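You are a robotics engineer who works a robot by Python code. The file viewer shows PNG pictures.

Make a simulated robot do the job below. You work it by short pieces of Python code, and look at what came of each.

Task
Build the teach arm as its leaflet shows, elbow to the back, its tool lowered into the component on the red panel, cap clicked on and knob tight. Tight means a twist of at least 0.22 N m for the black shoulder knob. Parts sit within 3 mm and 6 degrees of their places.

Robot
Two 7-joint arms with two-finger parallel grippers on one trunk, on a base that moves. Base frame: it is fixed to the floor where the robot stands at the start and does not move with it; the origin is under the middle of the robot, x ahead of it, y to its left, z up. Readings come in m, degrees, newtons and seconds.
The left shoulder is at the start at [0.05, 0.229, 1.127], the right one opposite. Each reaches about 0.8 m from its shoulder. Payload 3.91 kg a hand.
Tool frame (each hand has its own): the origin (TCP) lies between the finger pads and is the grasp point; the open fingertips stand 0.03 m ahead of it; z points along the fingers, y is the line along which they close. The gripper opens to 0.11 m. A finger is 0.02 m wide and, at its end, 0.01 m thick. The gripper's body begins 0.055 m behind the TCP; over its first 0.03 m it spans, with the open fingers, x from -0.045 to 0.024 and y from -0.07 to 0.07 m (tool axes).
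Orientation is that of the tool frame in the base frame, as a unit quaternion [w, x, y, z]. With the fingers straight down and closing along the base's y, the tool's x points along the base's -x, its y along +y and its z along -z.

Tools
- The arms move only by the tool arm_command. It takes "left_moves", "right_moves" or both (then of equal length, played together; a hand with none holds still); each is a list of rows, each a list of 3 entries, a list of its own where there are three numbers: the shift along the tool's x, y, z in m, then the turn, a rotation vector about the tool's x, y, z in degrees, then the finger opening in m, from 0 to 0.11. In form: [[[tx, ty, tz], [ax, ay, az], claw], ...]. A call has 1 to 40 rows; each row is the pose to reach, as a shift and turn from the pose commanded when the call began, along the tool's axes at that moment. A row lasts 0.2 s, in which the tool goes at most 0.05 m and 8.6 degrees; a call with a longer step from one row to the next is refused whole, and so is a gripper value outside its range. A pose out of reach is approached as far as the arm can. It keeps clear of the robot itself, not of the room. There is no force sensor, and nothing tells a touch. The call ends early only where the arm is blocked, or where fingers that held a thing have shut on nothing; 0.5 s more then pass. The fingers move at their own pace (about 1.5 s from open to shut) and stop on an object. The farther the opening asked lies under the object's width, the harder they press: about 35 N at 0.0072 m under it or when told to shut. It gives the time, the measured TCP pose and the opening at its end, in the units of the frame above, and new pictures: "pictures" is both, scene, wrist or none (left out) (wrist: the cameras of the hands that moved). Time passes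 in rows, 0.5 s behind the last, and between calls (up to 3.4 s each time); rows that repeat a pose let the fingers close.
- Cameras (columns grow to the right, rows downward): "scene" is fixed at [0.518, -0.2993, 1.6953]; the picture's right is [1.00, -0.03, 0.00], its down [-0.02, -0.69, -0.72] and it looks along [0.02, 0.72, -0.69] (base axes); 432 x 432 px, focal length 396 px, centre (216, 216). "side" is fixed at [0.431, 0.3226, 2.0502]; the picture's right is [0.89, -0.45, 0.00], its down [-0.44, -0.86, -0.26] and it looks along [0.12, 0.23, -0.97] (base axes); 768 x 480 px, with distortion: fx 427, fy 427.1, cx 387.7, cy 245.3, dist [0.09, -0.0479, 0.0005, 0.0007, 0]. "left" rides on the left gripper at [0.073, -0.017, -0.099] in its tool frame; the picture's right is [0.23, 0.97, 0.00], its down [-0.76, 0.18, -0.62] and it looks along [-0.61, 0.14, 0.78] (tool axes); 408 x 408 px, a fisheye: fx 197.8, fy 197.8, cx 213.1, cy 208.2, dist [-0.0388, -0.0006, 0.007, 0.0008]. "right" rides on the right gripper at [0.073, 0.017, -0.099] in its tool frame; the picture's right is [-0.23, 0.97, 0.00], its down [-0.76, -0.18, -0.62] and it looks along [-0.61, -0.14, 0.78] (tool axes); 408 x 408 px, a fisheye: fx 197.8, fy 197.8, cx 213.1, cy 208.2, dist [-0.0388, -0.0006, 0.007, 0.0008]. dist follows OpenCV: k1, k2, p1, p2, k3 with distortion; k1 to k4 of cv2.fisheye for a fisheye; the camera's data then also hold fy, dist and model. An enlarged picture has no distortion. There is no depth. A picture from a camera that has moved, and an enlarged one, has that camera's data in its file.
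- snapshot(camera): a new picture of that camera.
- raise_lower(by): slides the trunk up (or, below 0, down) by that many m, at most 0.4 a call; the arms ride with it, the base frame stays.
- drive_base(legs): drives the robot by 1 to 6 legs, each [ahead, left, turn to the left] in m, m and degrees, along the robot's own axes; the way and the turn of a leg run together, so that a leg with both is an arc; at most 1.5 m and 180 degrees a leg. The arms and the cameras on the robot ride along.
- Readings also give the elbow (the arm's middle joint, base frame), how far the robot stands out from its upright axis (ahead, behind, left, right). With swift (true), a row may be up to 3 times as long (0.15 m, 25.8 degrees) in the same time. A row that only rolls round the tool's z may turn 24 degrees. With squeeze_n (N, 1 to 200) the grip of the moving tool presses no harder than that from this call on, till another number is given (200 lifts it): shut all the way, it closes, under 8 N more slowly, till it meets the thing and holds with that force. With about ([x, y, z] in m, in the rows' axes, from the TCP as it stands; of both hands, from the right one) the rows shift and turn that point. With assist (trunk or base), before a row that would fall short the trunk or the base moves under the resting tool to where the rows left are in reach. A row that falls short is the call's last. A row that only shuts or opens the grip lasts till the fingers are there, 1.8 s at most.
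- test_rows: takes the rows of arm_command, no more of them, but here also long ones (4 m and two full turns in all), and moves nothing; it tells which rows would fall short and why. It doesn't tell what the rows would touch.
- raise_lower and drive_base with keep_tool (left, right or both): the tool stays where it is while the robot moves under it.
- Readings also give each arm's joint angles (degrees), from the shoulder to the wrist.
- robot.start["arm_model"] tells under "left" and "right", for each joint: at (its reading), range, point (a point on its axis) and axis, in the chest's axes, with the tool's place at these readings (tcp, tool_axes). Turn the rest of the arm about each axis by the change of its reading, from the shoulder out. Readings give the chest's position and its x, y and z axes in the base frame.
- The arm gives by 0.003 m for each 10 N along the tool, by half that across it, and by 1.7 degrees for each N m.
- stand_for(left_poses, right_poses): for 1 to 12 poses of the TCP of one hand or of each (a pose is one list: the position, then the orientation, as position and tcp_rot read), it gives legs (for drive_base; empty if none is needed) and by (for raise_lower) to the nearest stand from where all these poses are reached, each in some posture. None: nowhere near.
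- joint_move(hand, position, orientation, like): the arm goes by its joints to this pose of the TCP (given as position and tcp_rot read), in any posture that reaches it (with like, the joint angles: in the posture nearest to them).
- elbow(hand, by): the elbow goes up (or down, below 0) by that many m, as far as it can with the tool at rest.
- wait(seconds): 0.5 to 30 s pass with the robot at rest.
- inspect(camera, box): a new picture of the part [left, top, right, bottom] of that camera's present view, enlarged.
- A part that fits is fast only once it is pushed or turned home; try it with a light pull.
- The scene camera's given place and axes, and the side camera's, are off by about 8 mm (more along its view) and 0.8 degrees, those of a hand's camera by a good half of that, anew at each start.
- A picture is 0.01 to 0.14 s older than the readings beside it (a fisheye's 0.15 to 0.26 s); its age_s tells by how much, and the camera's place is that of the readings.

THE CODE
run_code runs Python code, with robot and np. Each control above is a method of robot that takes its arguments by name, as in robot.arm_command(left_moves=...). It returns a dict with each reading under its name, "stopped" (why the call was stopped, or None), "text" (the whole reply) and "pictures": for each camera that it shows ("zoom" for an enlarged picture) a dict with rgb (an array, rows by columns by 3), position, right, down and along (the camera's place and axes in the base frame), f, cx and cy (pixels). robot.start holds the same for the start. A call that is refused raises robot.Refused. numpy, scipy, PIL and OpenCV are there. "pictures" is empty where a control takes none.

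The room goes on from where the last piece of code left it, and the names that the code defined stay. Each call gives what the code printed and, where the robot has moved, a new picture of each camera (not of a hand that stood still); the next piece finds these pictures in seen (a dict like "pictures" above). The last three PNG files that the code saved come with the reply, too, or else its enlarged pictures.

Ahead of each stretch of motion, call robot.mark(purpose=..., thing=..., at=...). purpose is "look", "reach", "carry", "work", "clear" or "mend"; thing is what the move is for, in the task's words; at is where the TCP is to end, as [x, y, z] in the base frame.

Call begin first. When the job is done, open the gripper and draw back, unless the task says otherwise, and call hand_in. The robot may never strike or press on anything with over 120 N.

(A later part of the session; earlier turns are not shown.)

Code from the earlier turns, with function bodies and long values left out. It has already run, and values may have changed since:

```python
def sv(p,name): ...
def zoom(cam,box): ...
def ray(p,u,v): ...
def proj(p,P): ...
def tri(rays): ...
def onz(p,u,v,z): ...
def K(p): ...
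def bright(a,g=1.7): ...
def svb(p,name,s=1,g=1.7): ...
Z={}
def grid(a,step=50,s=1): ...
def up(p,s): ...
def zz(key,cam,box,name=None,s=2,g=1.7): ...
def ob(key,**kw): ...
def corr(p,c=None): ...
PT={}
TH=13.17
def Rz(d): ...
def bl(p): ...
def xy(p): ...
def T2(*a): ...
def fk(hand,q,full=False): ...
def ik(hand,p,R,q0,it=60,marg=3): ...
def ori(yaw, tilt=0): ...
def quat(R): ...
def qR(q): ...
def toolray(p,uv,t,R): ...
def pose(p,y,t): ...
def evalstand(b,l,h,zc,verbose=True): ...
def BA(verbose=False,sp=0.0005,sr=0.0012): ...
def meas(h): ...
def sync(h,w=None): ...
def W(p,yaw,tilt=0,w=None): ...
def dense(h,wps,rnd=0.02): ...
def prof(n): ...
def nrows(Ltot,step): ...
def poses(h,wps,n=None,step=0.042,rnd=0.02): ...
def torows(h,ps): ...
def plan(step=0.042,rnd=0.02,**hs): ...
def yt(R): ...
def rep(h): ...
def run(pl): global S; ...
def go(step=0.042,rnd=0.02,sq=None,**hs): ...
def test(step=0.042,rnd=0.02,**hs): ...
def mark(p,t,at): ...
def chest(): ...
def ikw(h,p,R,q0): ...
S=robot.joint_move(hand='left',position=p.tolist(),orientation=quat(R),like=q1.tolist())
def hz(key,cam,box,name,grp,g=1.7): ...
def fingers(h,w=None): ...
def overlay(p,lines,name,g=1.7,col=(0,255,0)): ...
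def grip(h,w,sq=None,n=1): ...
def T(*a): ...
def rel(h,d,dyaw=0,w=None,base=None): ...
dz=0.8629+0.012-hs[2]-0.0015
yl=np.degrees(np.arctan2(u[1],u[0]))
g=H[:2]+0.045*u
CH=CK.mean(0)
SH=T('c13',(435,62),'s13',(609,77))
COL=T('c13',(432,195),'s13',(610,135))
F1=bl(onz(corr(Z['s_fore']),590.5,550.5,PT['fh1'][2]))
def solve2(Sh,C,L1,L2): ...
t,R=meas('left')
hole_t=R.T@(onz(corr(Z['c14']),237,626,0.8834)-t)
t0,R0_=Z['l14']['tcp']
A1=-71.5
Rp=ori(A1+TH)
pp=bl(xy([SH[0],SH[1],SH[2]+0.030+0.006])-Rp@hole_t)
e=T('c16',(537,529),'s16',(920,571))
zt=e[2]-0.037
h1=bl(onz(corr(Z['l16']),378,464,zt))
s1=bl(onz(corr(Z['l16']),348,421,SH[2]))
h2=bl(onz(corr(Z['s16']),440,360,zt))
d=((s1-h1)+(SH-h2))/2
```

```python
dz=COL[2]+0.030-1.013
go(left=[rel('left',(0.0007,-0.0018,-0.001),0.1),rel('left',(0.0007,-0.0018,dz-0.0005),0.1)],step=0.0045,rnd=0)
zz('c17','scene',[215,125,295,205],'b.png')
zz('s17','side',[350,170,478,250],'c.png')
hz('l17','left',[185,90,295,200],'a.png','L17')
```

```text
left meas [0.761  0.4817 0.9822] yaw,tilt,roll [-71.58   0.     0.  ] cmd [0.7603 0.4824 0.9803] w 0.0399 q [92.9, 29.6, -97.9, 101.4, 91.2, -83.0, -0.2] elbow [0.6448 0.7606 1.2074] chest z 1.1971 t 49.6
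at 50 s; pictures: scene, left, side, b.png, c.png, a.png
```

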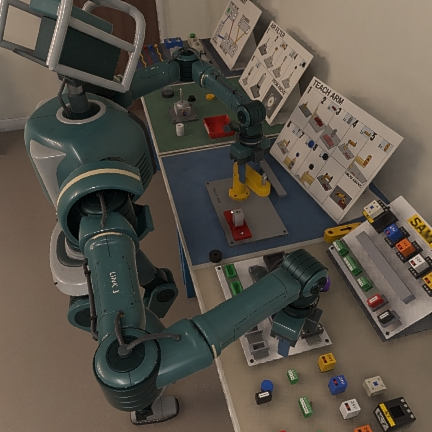

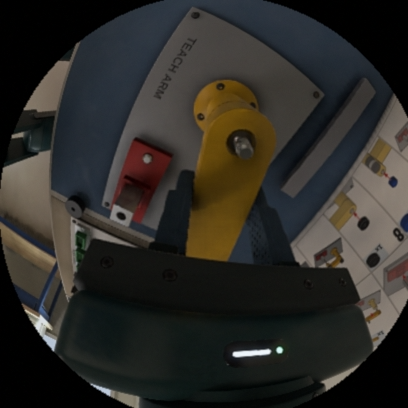

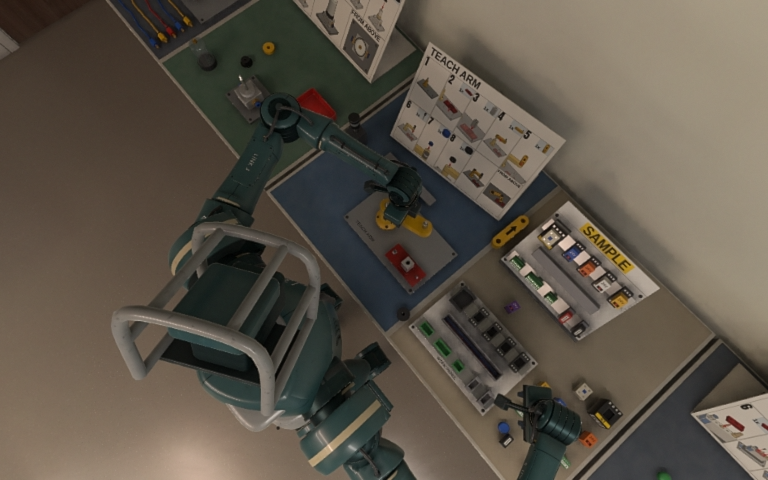

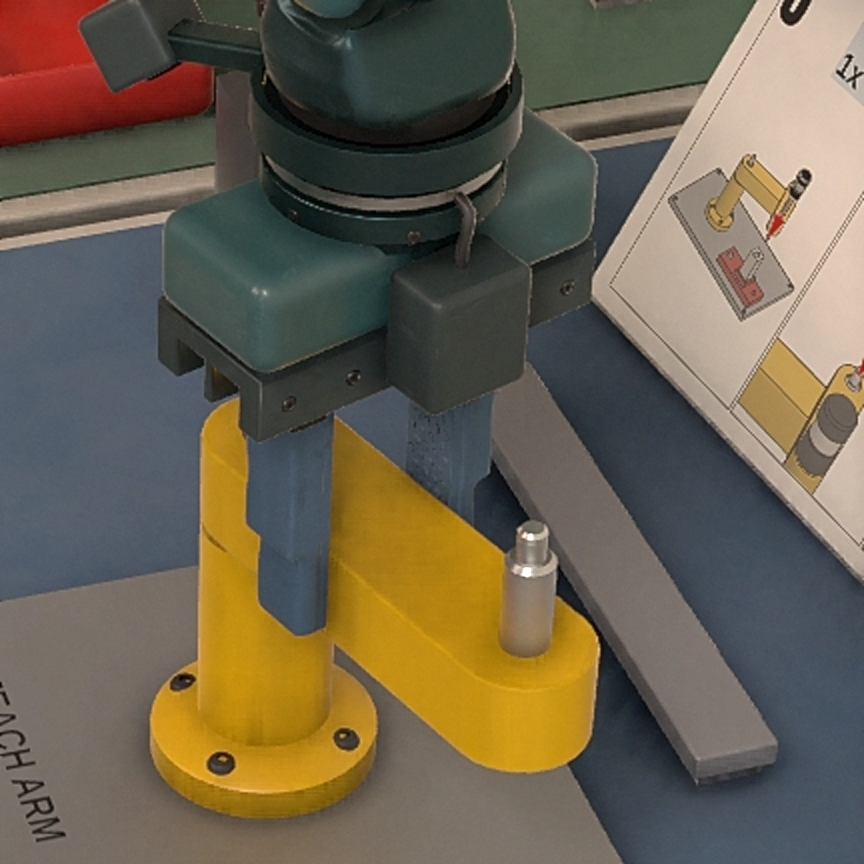

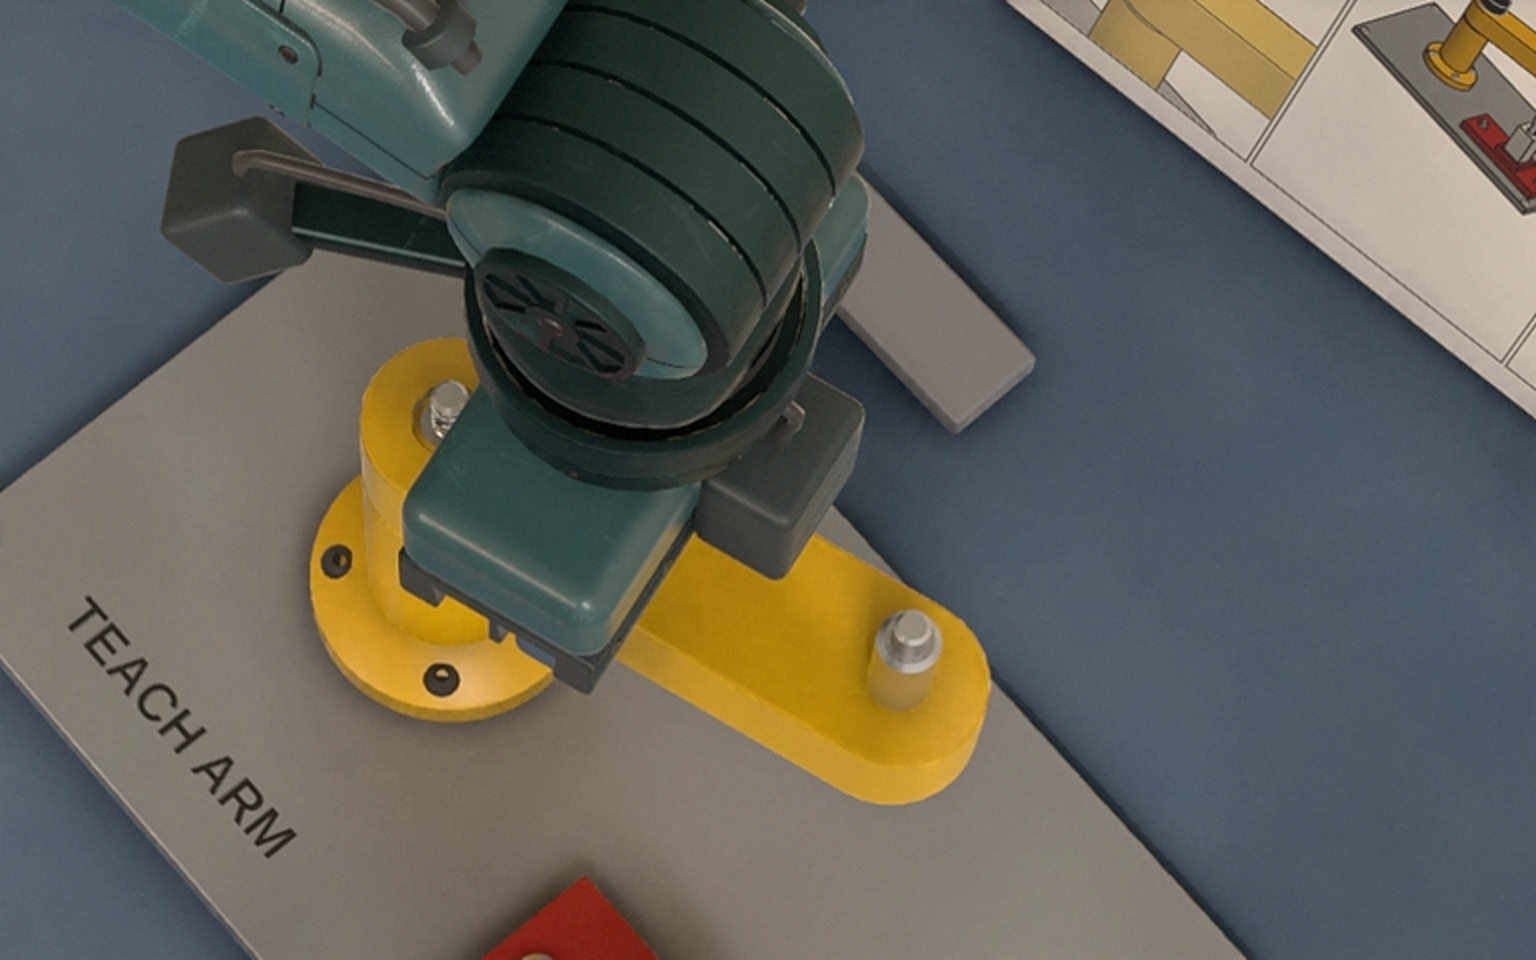

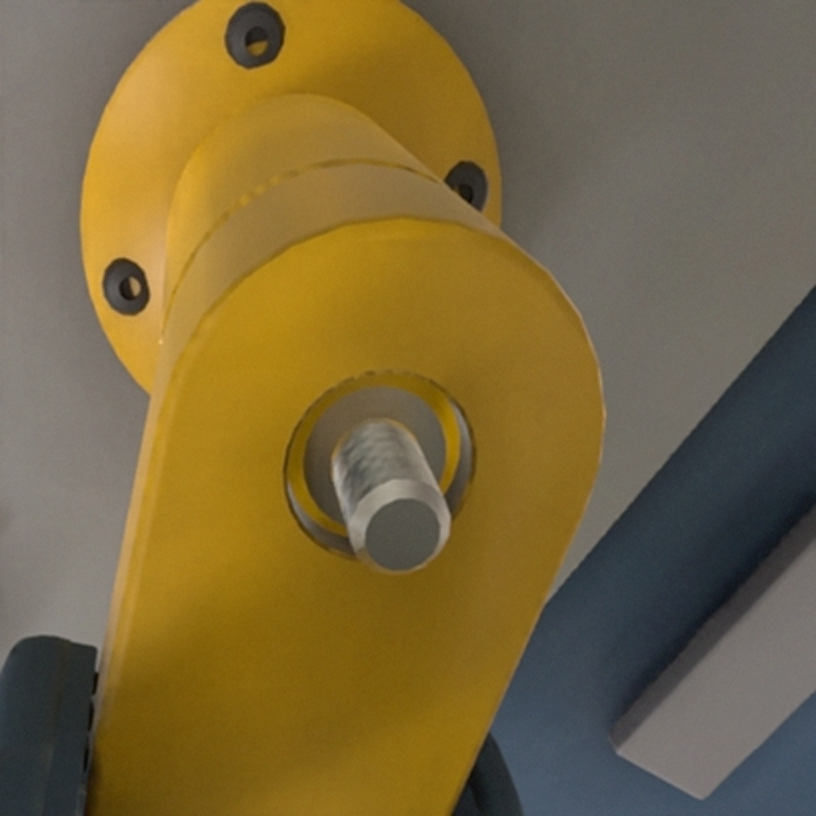

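```python
e=T('c17',(532,527),'s17',(912,625));print(solve2(SH,CH,0.115,0.0953))
mark('clear','upper link',(0.76,0.482,1.07))
grip('left',0.056)
TOOL=bl(PT['tooltop']);print(TOOL)
sync('right',0.05)
mark('reach','forearm link',(0.945,0.2705,0.987))
lp=[rel('left',(0,0,0.095)),W((0.80,0.66,1.09),-65),W((TOOL[0],TOOL[1],1.075),-60,0,0.052)]
rp=[W((0.80,0.23,1.04),-12,10),W((0.93,0.2705,1.04),-1.1,15,0.046),W((0.945,0.2705,0.987),-1.1,15,0.046)]
go(left=lp,right=rp,rnd=0.035,step=0.036)
hz('r18','right',[110,75,290,255],'a.png','R18')
zz('c18','scene',[215,135,305,225],'b.png')
zz('s18','side',[350,180,560,290],'c.png')
```

```text
[0.782  0.4173 1.0178] [0.11 0.11]
(np.float64(-71.44300812453535), array([0.7826, 0.4172]), np.float64(-157.23490895380496))
left meas [0.7599 0.4823 0.9804] yaw,tilt,roll [-71.58   0.     0.  ] cmd [0.7603 0.4824 0.9803] w 0.0557 q [92.7, 29.6, -98.1, 101.3, 91.0, -82.9, -0.3] elbow [0.6447 0.7567 1.2064] chest z 1.197 t 50.4
[0.8363 0.7768 0.9962]
left meas [0.8364 0.7749 1.075 ] yaw,tilt,roll [-60.2   -0.09   0.21] cmd [0.8363 0.7768 1.075 ] w 0.0526 q [101.5, 56.0, -94.8, 78.2, 95.1, -95.9, -38.1] elbow [0.5529 0.8667 1.2311] chest z 1.1967 t 54.2
right meas [0.9452 0.2701 0.9878] yaw,tilt,roll [-1.27 15.34 -0.21] cmd [0.945  0.2705 0.987 ] w 0.0471 q [90.1, 20.3, -95.2, 64.5, -99.0, 74.9, -132.6] elbow [0.6667 0.0747 1.1963] chest z 1.1967 t 54.2
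at 54 s; pictures: scene, right, left, side, a.png, b.png, c.png
```

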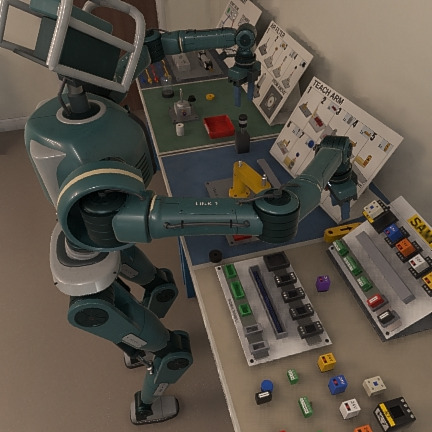

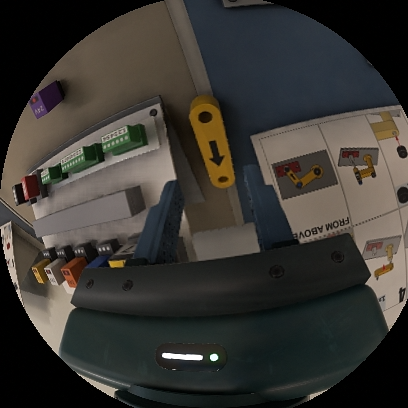

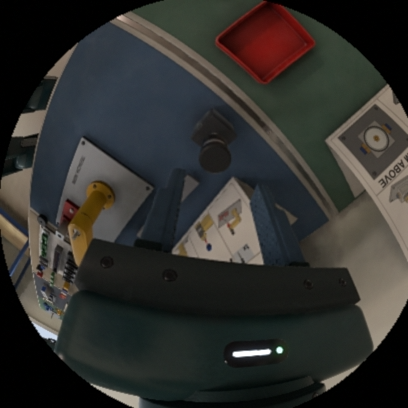

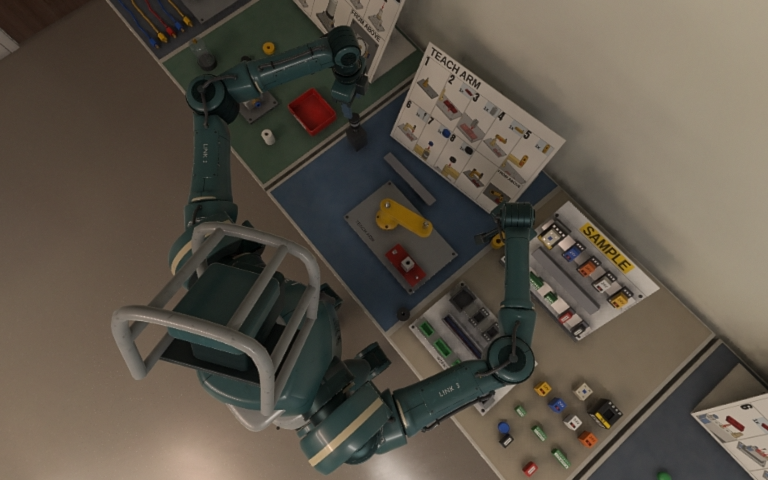

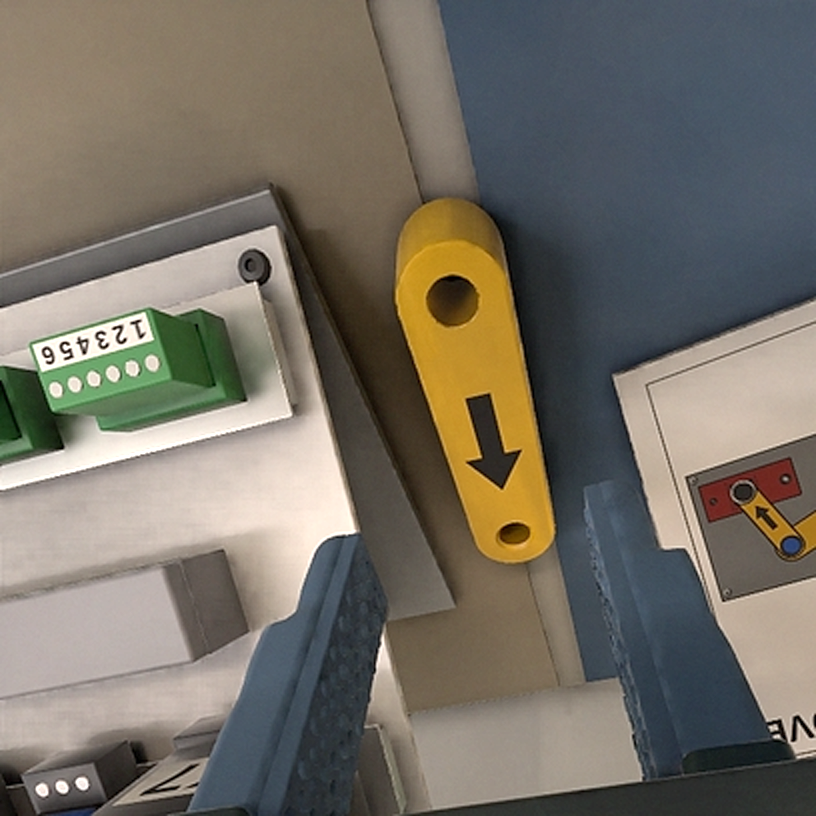

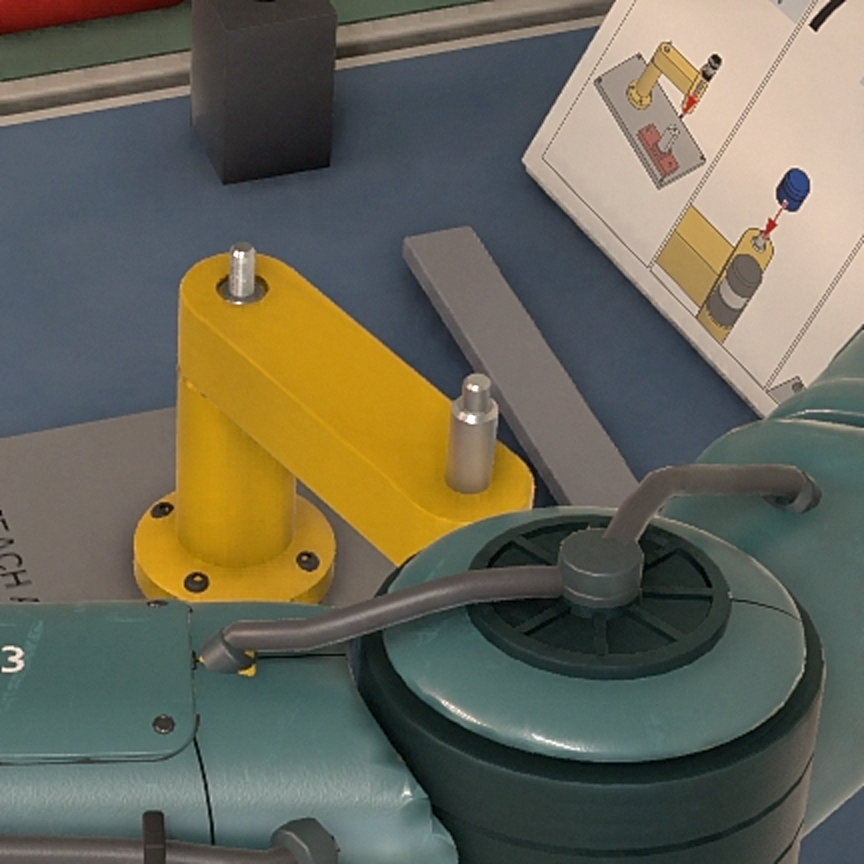

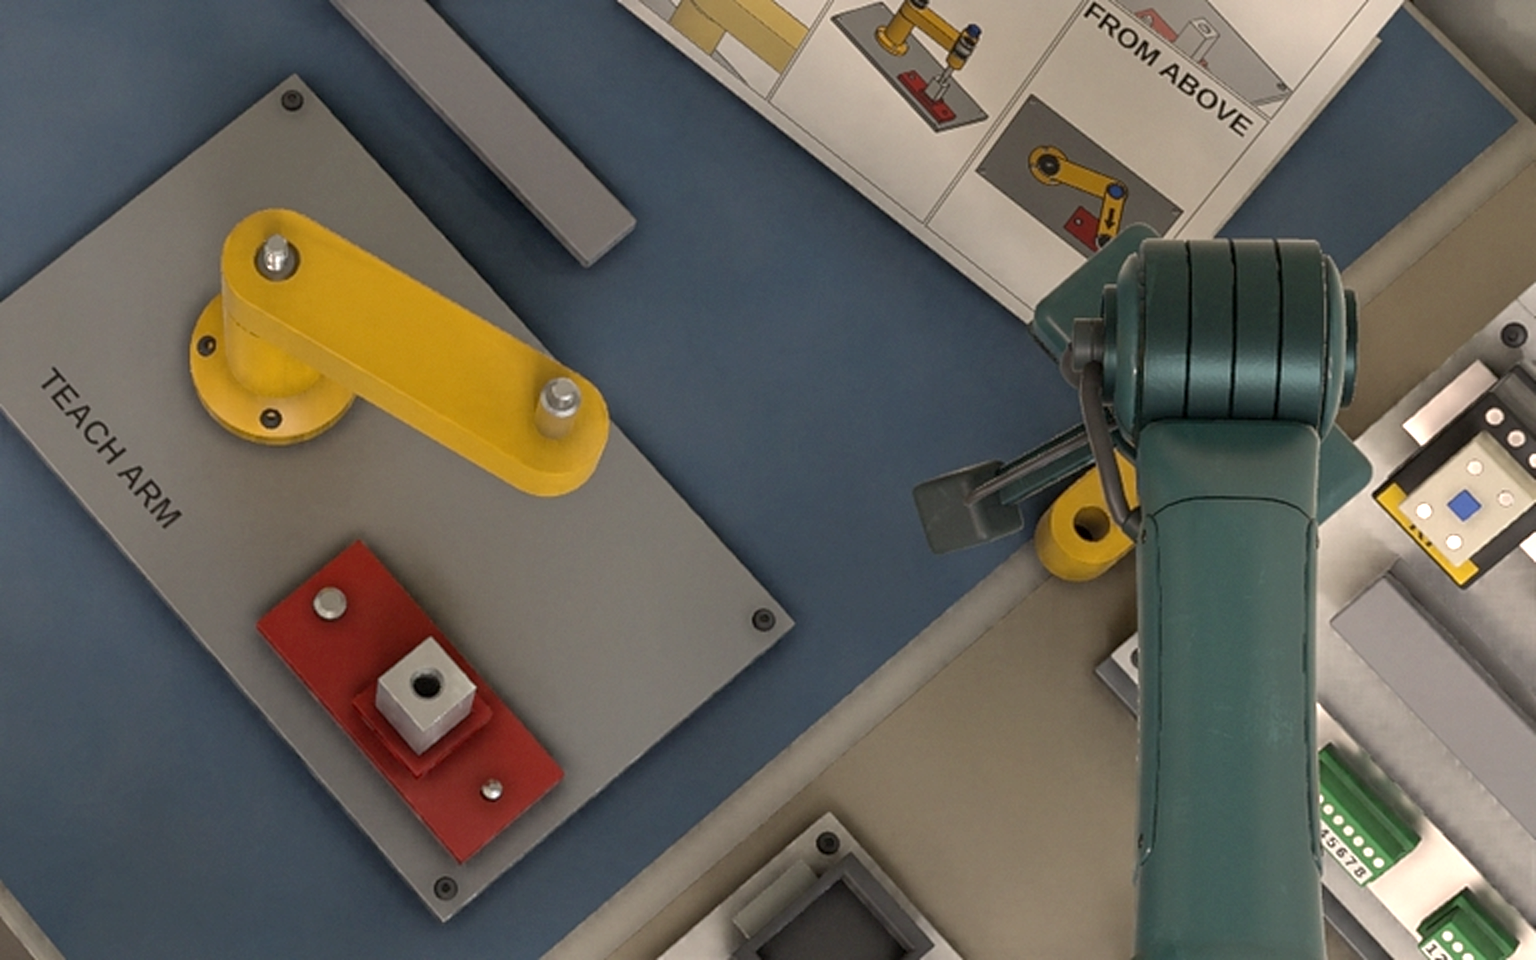

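```python
EL=T('c18',(477,380),'s18',(563,388));T('c18',(475,410),'s18',(560,398))
q=corr(Z['r18'])
for n,uv in dict(fh1=(452.5,300),atip=(502,490),a1=(490,393),a2=(464,397),o3=(253,266),leaf=(612,376)).items(): print(n,bl(onz(q,*uv,PT[n][2])),(bl(onz(q,*uv,PT[n][2]))-bl(PT[n]))*1000)
for uv in[(514,531),(398,310),(508,285),(474,535),(553,520)]: print(bl(onz(q,*uv,0.881)))
for uv in[(400,245),(503,235),(450,198)]: print('bottom',bl(onz(q,*uv,0.853)))
print('base',bl(onz(q,272,186,0.857)),bl(onz(q,456,608,0.857)))
for uv in[(276,226),(352,520),(405,715)]:
    o,d=ray(q,*uv);o=bl(o);d=bl(d);n=np.array([-0.846,0,1]);print('sample edge',o+d*((np.array([0.913,0,0.866])-o)@n)/(d@n))
for nm,a,b in [('K7',(447,520),(607,622)),('aux',(455,495),(626,631)),('green',(299,681),(476,737))]: T('c_samp',a,'s_samp',b)
```

```text
[0.7827 0.4163 1.0155] [0.14 0.14]
[0.7828 0.4164 1.0043] [0.25 0.25]
fh1 [0.9376 0.2699 0.8809] [-1.55   -0.1794  0.    ]
atip [1.0091 0.2686 0.8809] [-0.4053 -0.3385  0.    ]
a1 [0.9687 0.2734 0.8813] [-1.0516  0.0514  0.    ]
a2 [0.9679 0.2652 0.8812] [-1.4834 -0.4273  0.    ]
o3 [0.9177 0.2192 0.8741] [-1.9128 -0.307   0.    ]
leaf [0.9898 0.3142 0.8573] [-2.0383 -0.2095  0.    ]
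[1.0308 0.2687 0.881 ]
[0.9362 0.2545 0.881 ]
[0.9376 0.2857 0.881 ]
[1.0284 0.2531 0.881 ]
[1.0294 0.2843 0.881 ]
bottom [0.9313 0.2562 0.853 ]
bottom [0.9367 0.2867 0.853 ]
bottom [0.9231 0.2741 0.853 ]
base [0.9065 0.2283 0.857 ] [1.0998 0.2269 0.857 ]
sample edge [0.9129 0.2274 0.8659]
sample edge [0.9747 0.2271 0.9182]
sample edge [1.0231 0.2277 0.9591]
[0.9731 0.2104 1.0046] [0.52 0.52]
[0.9657 0.202  1.0285] [0.53 0.53]
[0.9194 0.2092 0.92  ] [0.29 0.29]
at 54 s; pictures: none, as the robot has not moved
```

```python
mark('reach','forearm link',(0.973,0.2705,0.887))
go(right=[W((0.973,0.2708,0.887),-1.0,14.8,0.043)],step=0.018)
hz('r19','right',[110,75,290,255],'a.png','R19')
zz('c19','scene',[295,160,385,250],'b.png')
zz('s19','side',[450,195,578,275],'c.png')
```

```text
right meas [0.9736 0.2697 0.8862] yaw,tilt,roll [-1.12 15.03  0.03] cmd [0.973  0.2708 0.887 ] w 0.0438 q [79.7, 10.9, -96.6, 44.0, -100.4, 64.7, -141.8] elbow [0.6708 0.1278 1.138 ] chest z 1.1967 t 56.2
at 56 s; pictures: scene, right, side, a.png, b.png, c.png
```

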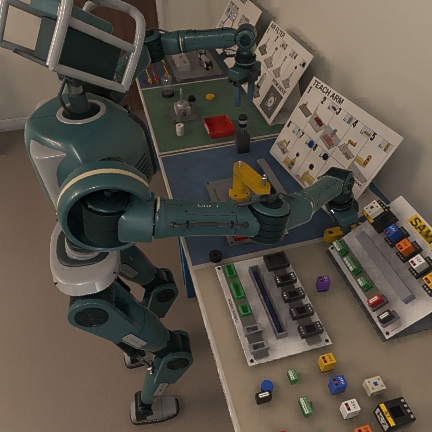

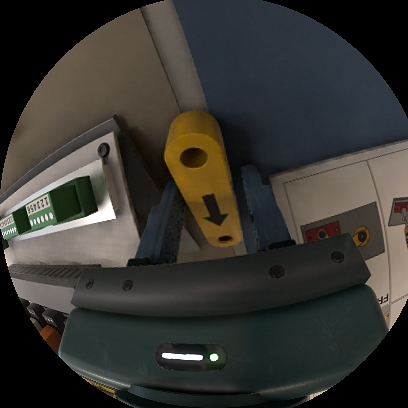

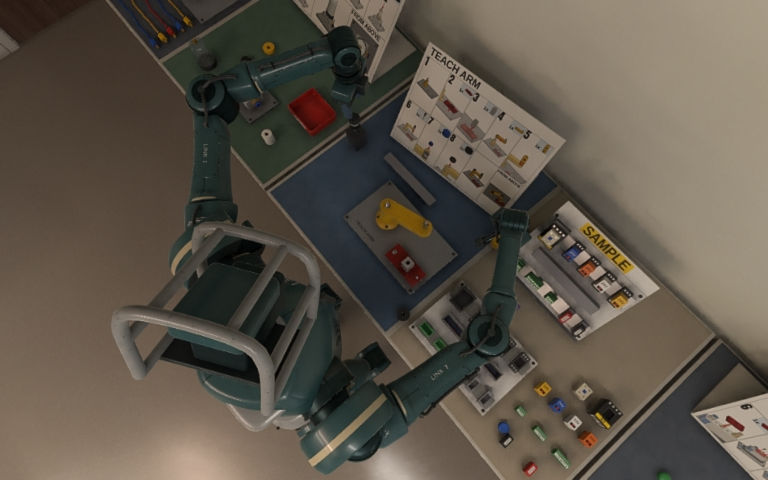

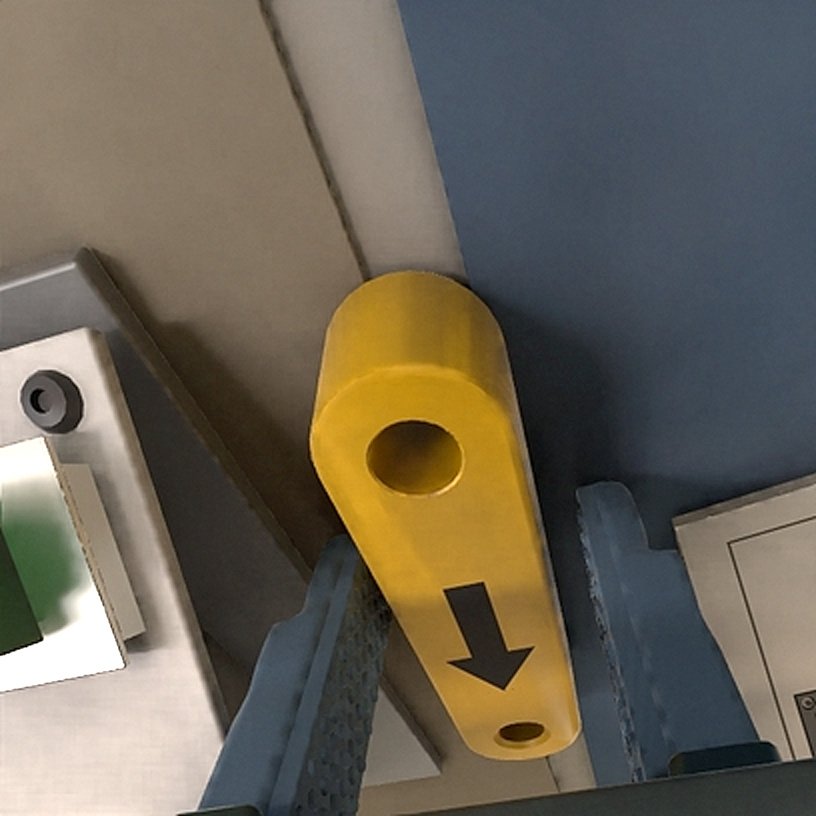

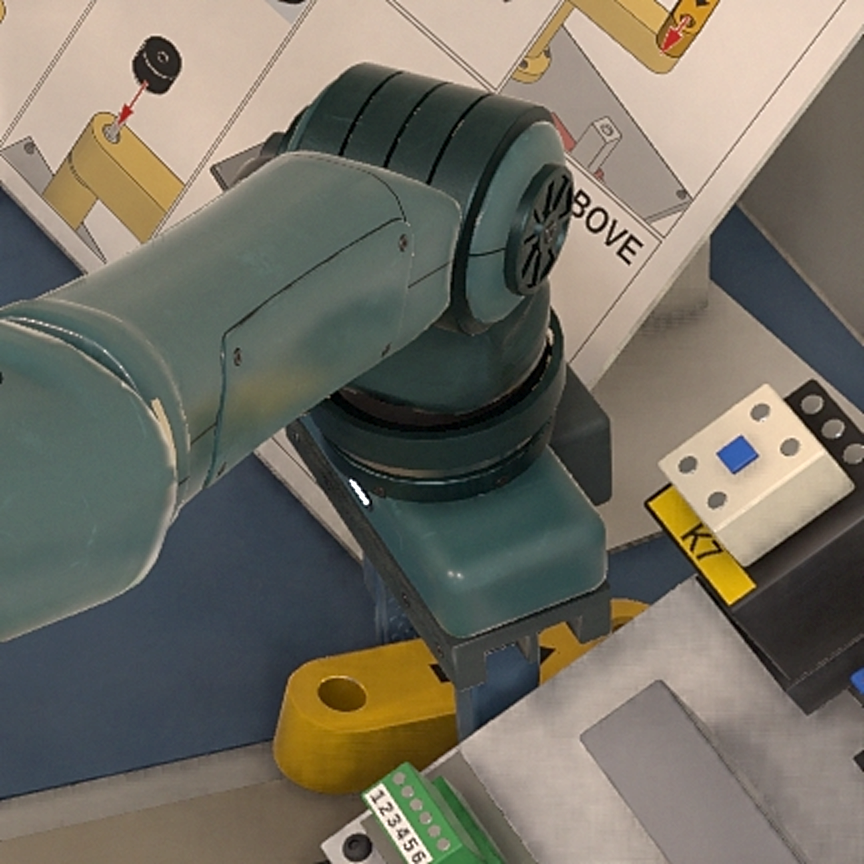

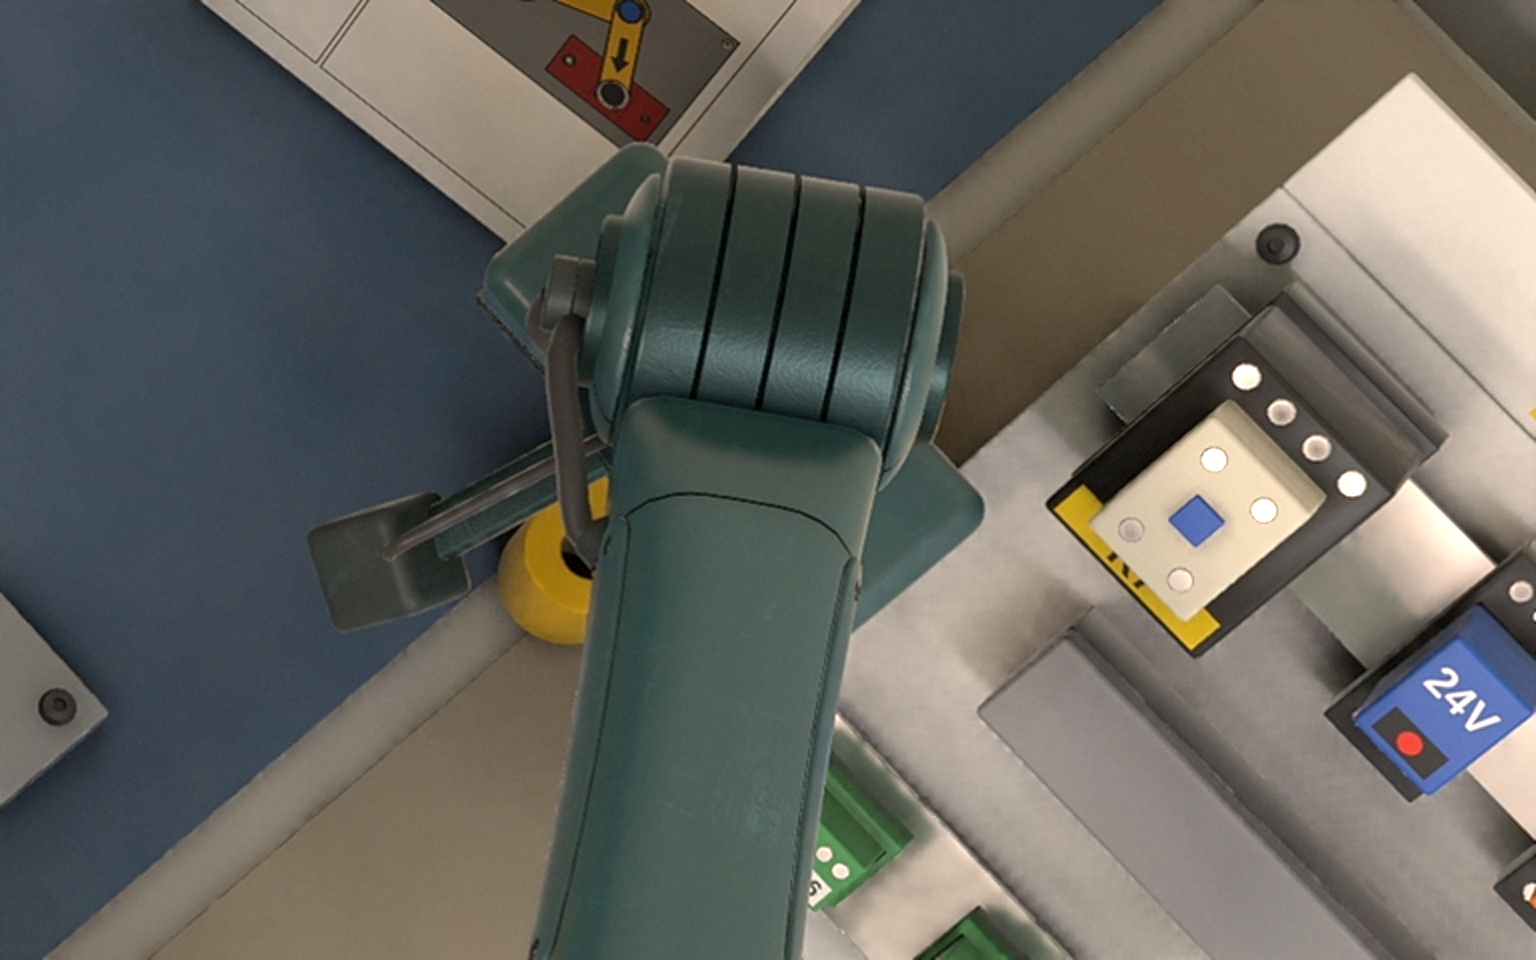

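```python
grip('right',0.022)
hz('r20','right',[110,75,290,255],'a.png','R20')
zz('c20','scene',[295,160,385,250],'b.png')
t,R=meas('right');Rf_grip=R.copy()
fh_t=R.T@(xy([F1[0],bl(t)[1]+0.0006,F1[2]])-t);print(fh_t)
A2=np.degrees(np.arctan2(*(CH-EL)[1::-1]));print(A2,np.linalg.norm((CH-EL)[:2]))
Rp=ori(A2+TH,15.0);pf=bl(xy([EL[0],EL[1],EL[2]+0.028+0.007])-Rp@fh_t);print(pf)
fp=[W((0.945,0.2715,0.98),-1,14.8),W((0.90,0.275,1.045),-4,14.8),W((0.83,0.33,1.075),-75,14.9),W((pf[0],pf[1],1.08),A2,15),W(pf,A2,15)]
test(right=fp,rnd=0.025,step=0.044)
```

```text
right meas [0.9737 0.2698 0.8863] yaw,tilt,roll [-1.12 15.03  0.03] cmd [0.973  0.2708 0.887 ] w 0.0316 q [79.7, 10.9, -96.6, 44.0, -100.5, 64.7, -141.7] elbow [0.6708 0.1278 1.138 ] chest z 1.1967 t 57.0
[ 0.0347 -0.0001 -0.0037]
-157.74436249992334 0.09504653078647478
[0.7508 0.4032 1.056 ]
27 every row is in reach
at 57 s; pictures: scene, right, side, a.png, b.png
```

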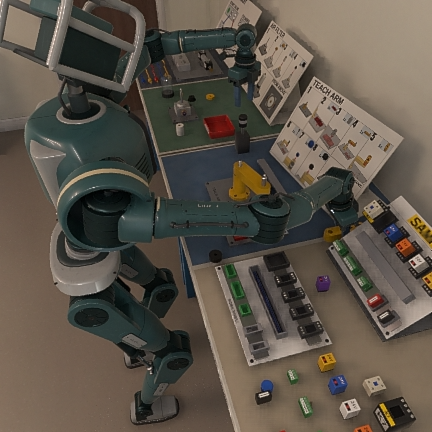

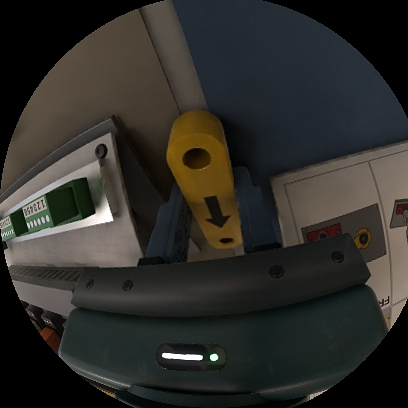

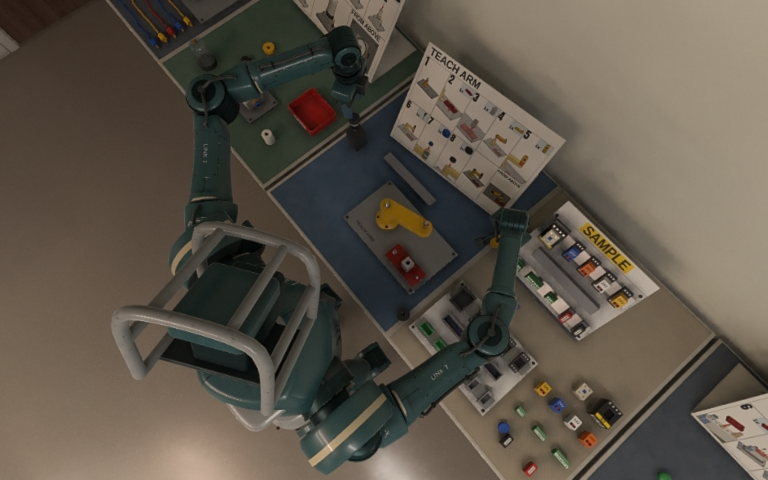

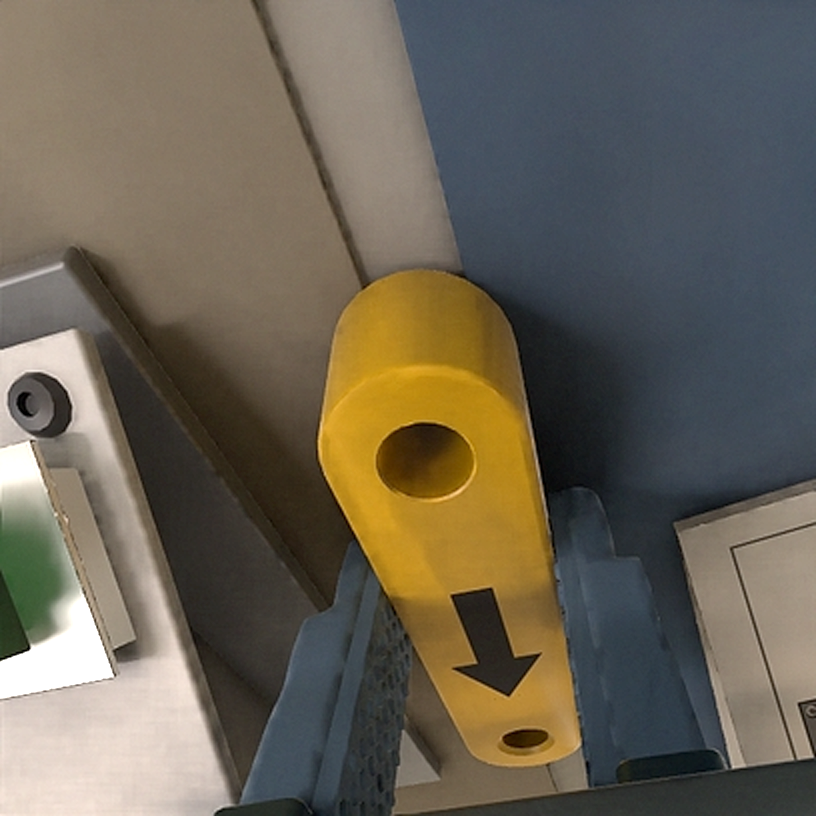

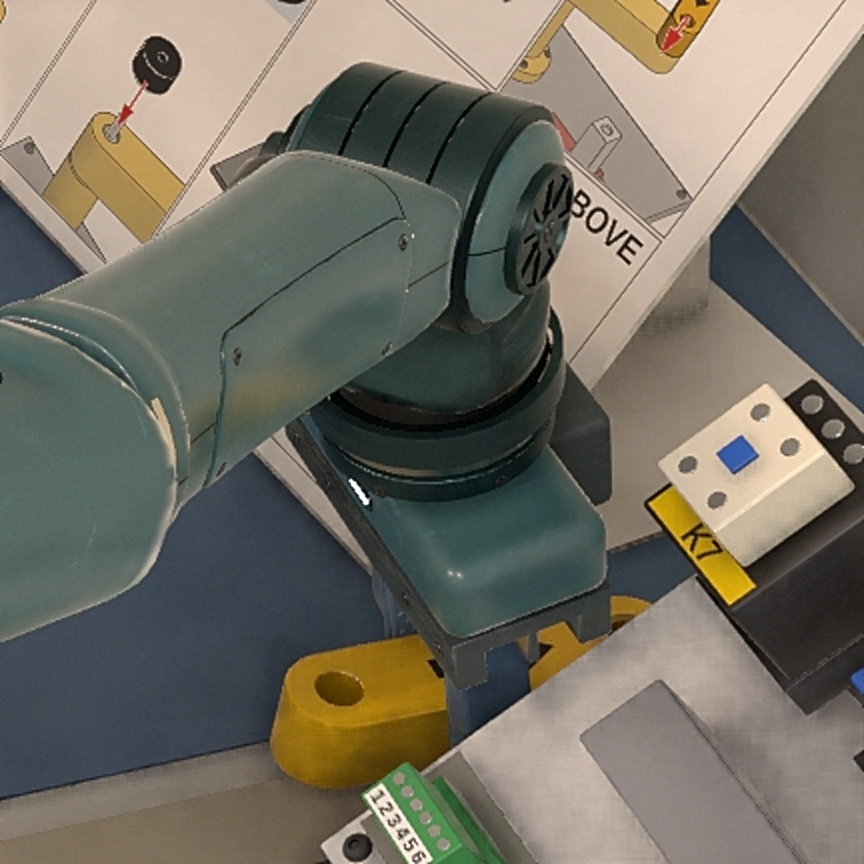

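```python
print(R.T@(onz(corr(Z['r20']),426,461,F1[2])-t),R.T@(onz(corr(Z['c20']),339,688,F1[2])-t))
mark('carry','forearm link',(pf[0],pf[1],pf[2]-0.044))
go(right=fp,rnd=0.025,step=0.042)
hz('r21','right',[110,55,310,255],'a.png','R21')
zz('c21','scene',[215,135,305,225],'b.png')
zz('s21','side',[360,190,488,290],'c.png')
```

```text
[ 0.0351  0.0021 -0.0038] [ 0.0345  0.0021 -0.0036]
right meas [0.7488 0.403  1.0547] yaw,tilt,roll [-157.68   14.87    0.07] cmd [0.7508 0.4032 1.056 ] w 0.0316 q [102.2, 6.8, -99.2, 78.0, -65.7, 95.3, 47.5] elbow [0.6692 0.1471 1.2586] chest z 1.1965 t 63.1
at 63 s; pictures: scene, right, side, a.png, b.png, c.png
```

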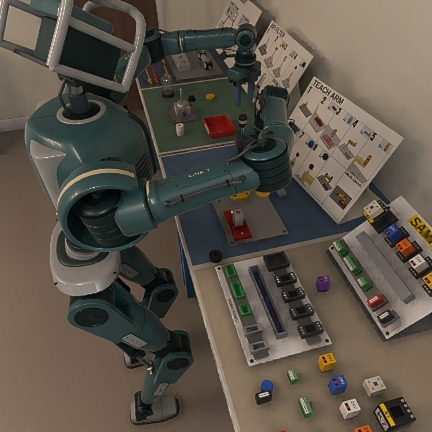

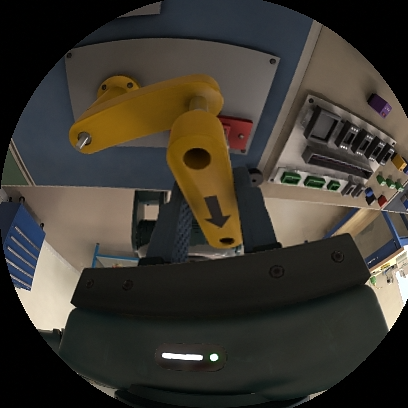

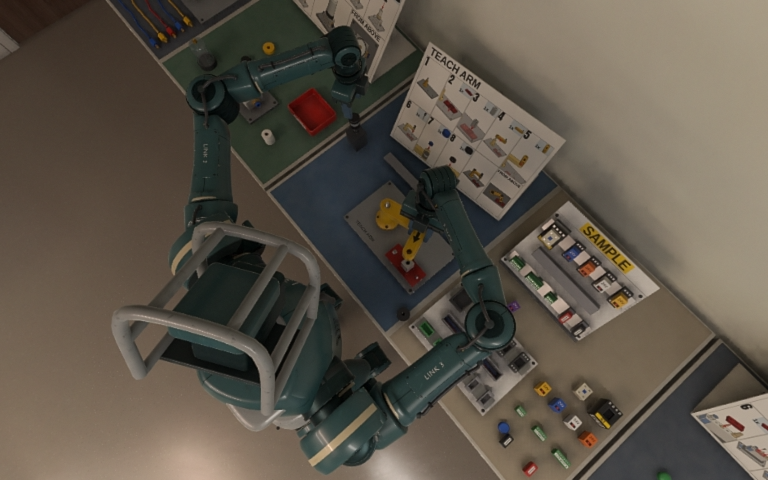

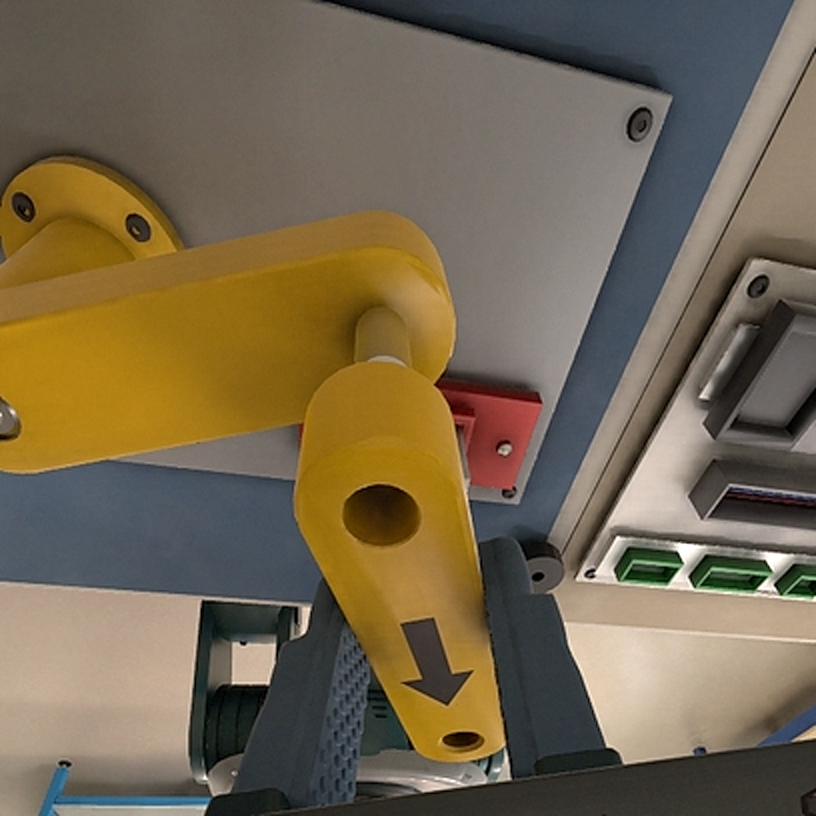

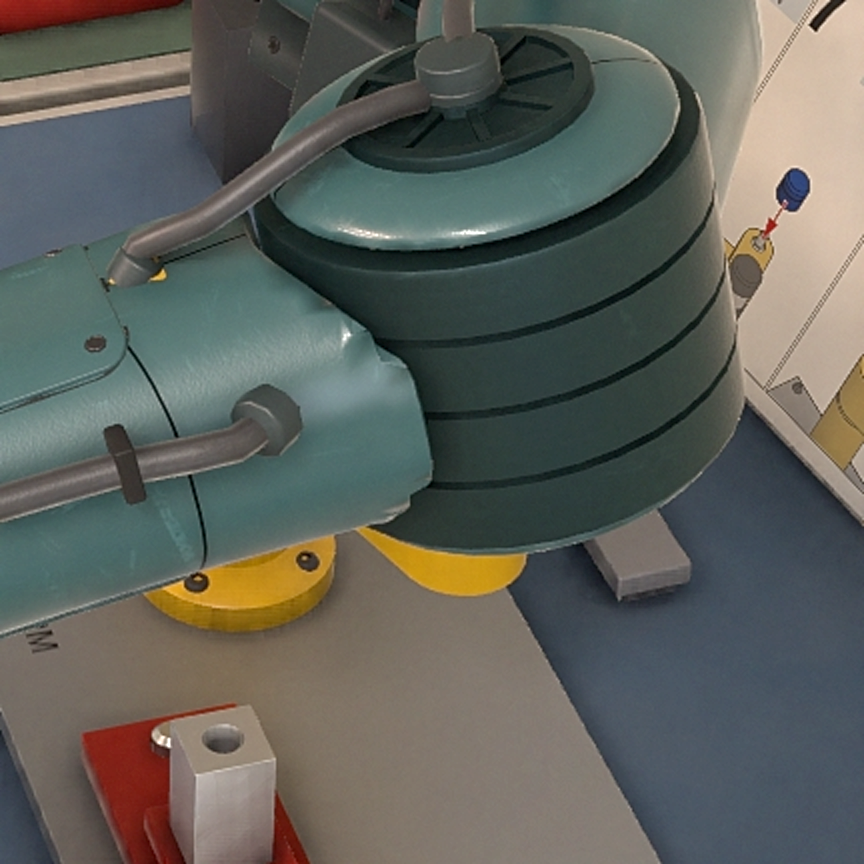

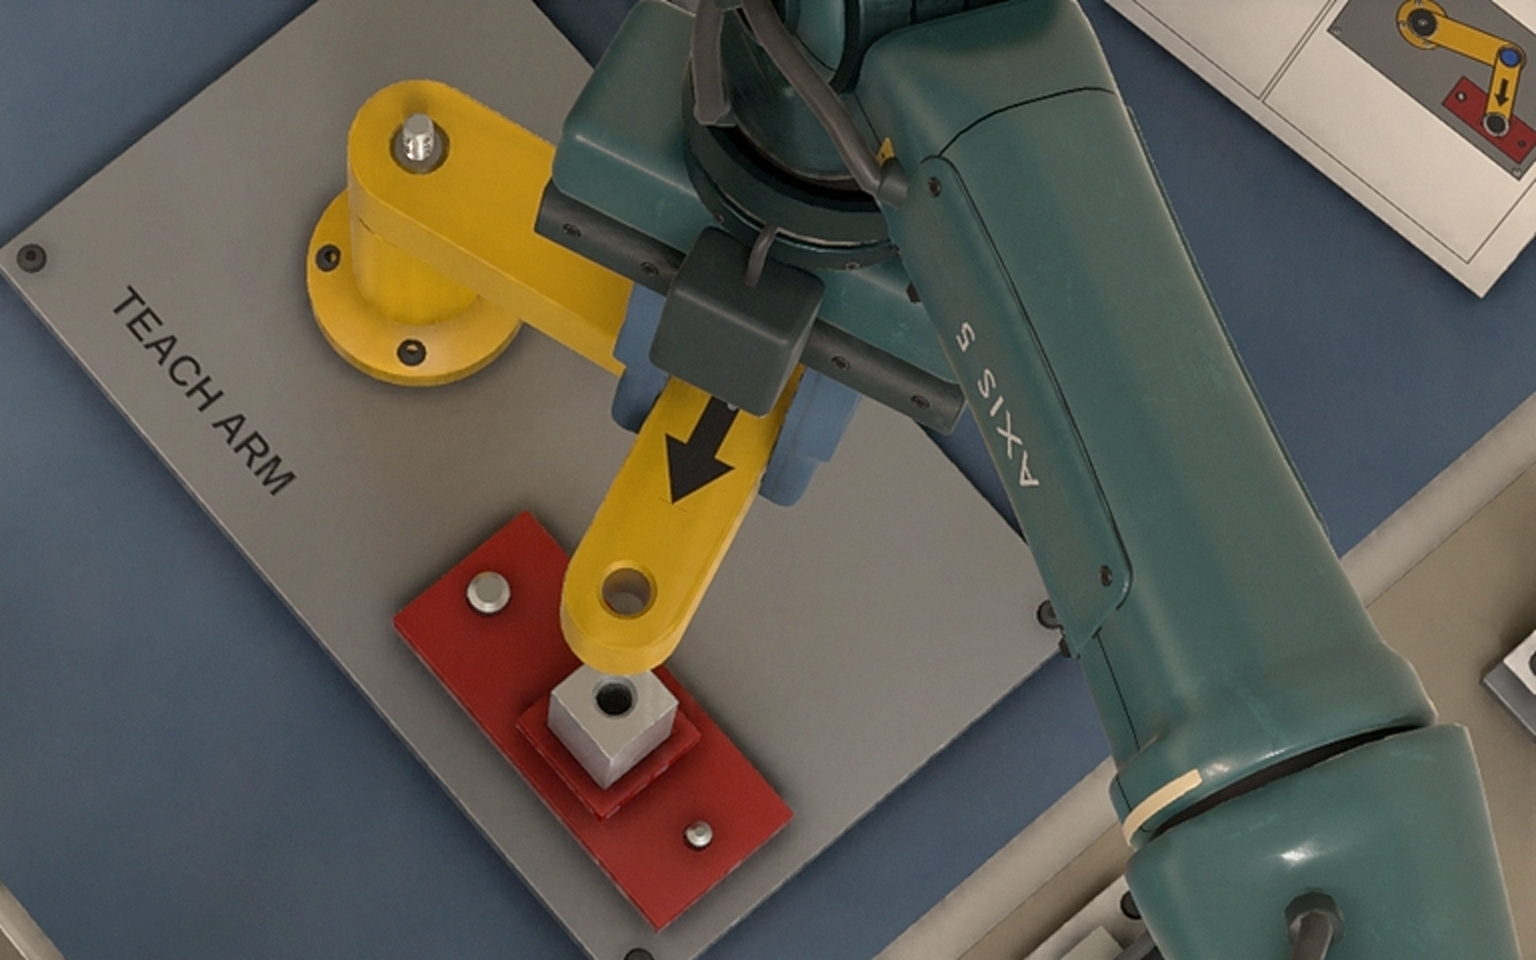

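```python
def circ(c,r,n=40):
    a=np.linspace(0,2*np.pi,n+1);return np.array([xy([c[0]+r*np.cos(t),c[1]+r*np.sin(t),c[2]]) for t in a])
zt=bl(meas('right')[0])[2]-0.0054
q=corr(Z['s21']);th=bl(onz(q,628,590,zt));at=bl(onz(q,673,504,zt));print(th,at,np.degrees(np.arctan2(*(th-at)[1::-1])))
ya=np.radians(yt(meas('right')[1])[0]);eh=th[:2]-0.0951*np.array([np.cos(ya),np.sin(ya)]);print('elbow hole (side)',eh,EL[:2]-eh,CH[:2]-th[:2])
q=corr(Z['r21']);h=bl(onz(q,382,515,zt));print('hand hole',h,bl(onz(q,462,742,zt)))
for n,uv in dict(sBR=(642,126),cBR=(672,96),pinS=(505,451),sFR=(509,494),knob=(537,577),o1=(589,575)).items(): print(n,(bl(onz(q,*uv,PT[n][2]))-bl(PT[n]))*1000,proj(q,PT[n])[0]-uv)
hz('r21b','right',[155,70,245,180],None,'R21')
overlay(Z['r21b'],[circ((EL[0],EL[1],0.9785),0.007),circ((EL[0],EL[1],1.003),0.007),circ((EL[0],EL[1],0.9785),0.02),circ((EL[0],EL[1],0.9485),0.02),circ(h,0.0075),circ(h,0.016),circ(h-[0,0,0.028],0.016)],'a.png',2.2)
svb(Z['r21b'],'b.png',1,2.2)
hz('l21','left',[45,170,135,260],'c.png','L21',2.2)
```

```text
[0.6934 0.3814 1.0493] [0.7168 0.3911 1.0493] -157.5773770917957
elbow hole (side) [0.7814 0.4176] [ 0.0013 -0.0013] [ 0.0013 -0.0011]
hand hole [0.7814 0.4167 1.0493] [0.6931 0.3808 1.0493]
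sBR [0.4908 0.4953 0.    ] [0.5789 2.1627]
cBR [0.6157 0.9503 0.    ] [1.4787 3.0779]
pinS [2.5642 1.4875 0.    ] [1.2877 4.6934]
sFR [2.1537 1.2227 0.    ] [0.8814 3.1935]
knob [2.8399 2.0258 0.    ] [1.3876 3.1552]
o1 [3.0763 3.4829 0.    ] [2.7402 3.4644]
at 63 s; pictures: a.png, b.png, c.png
```

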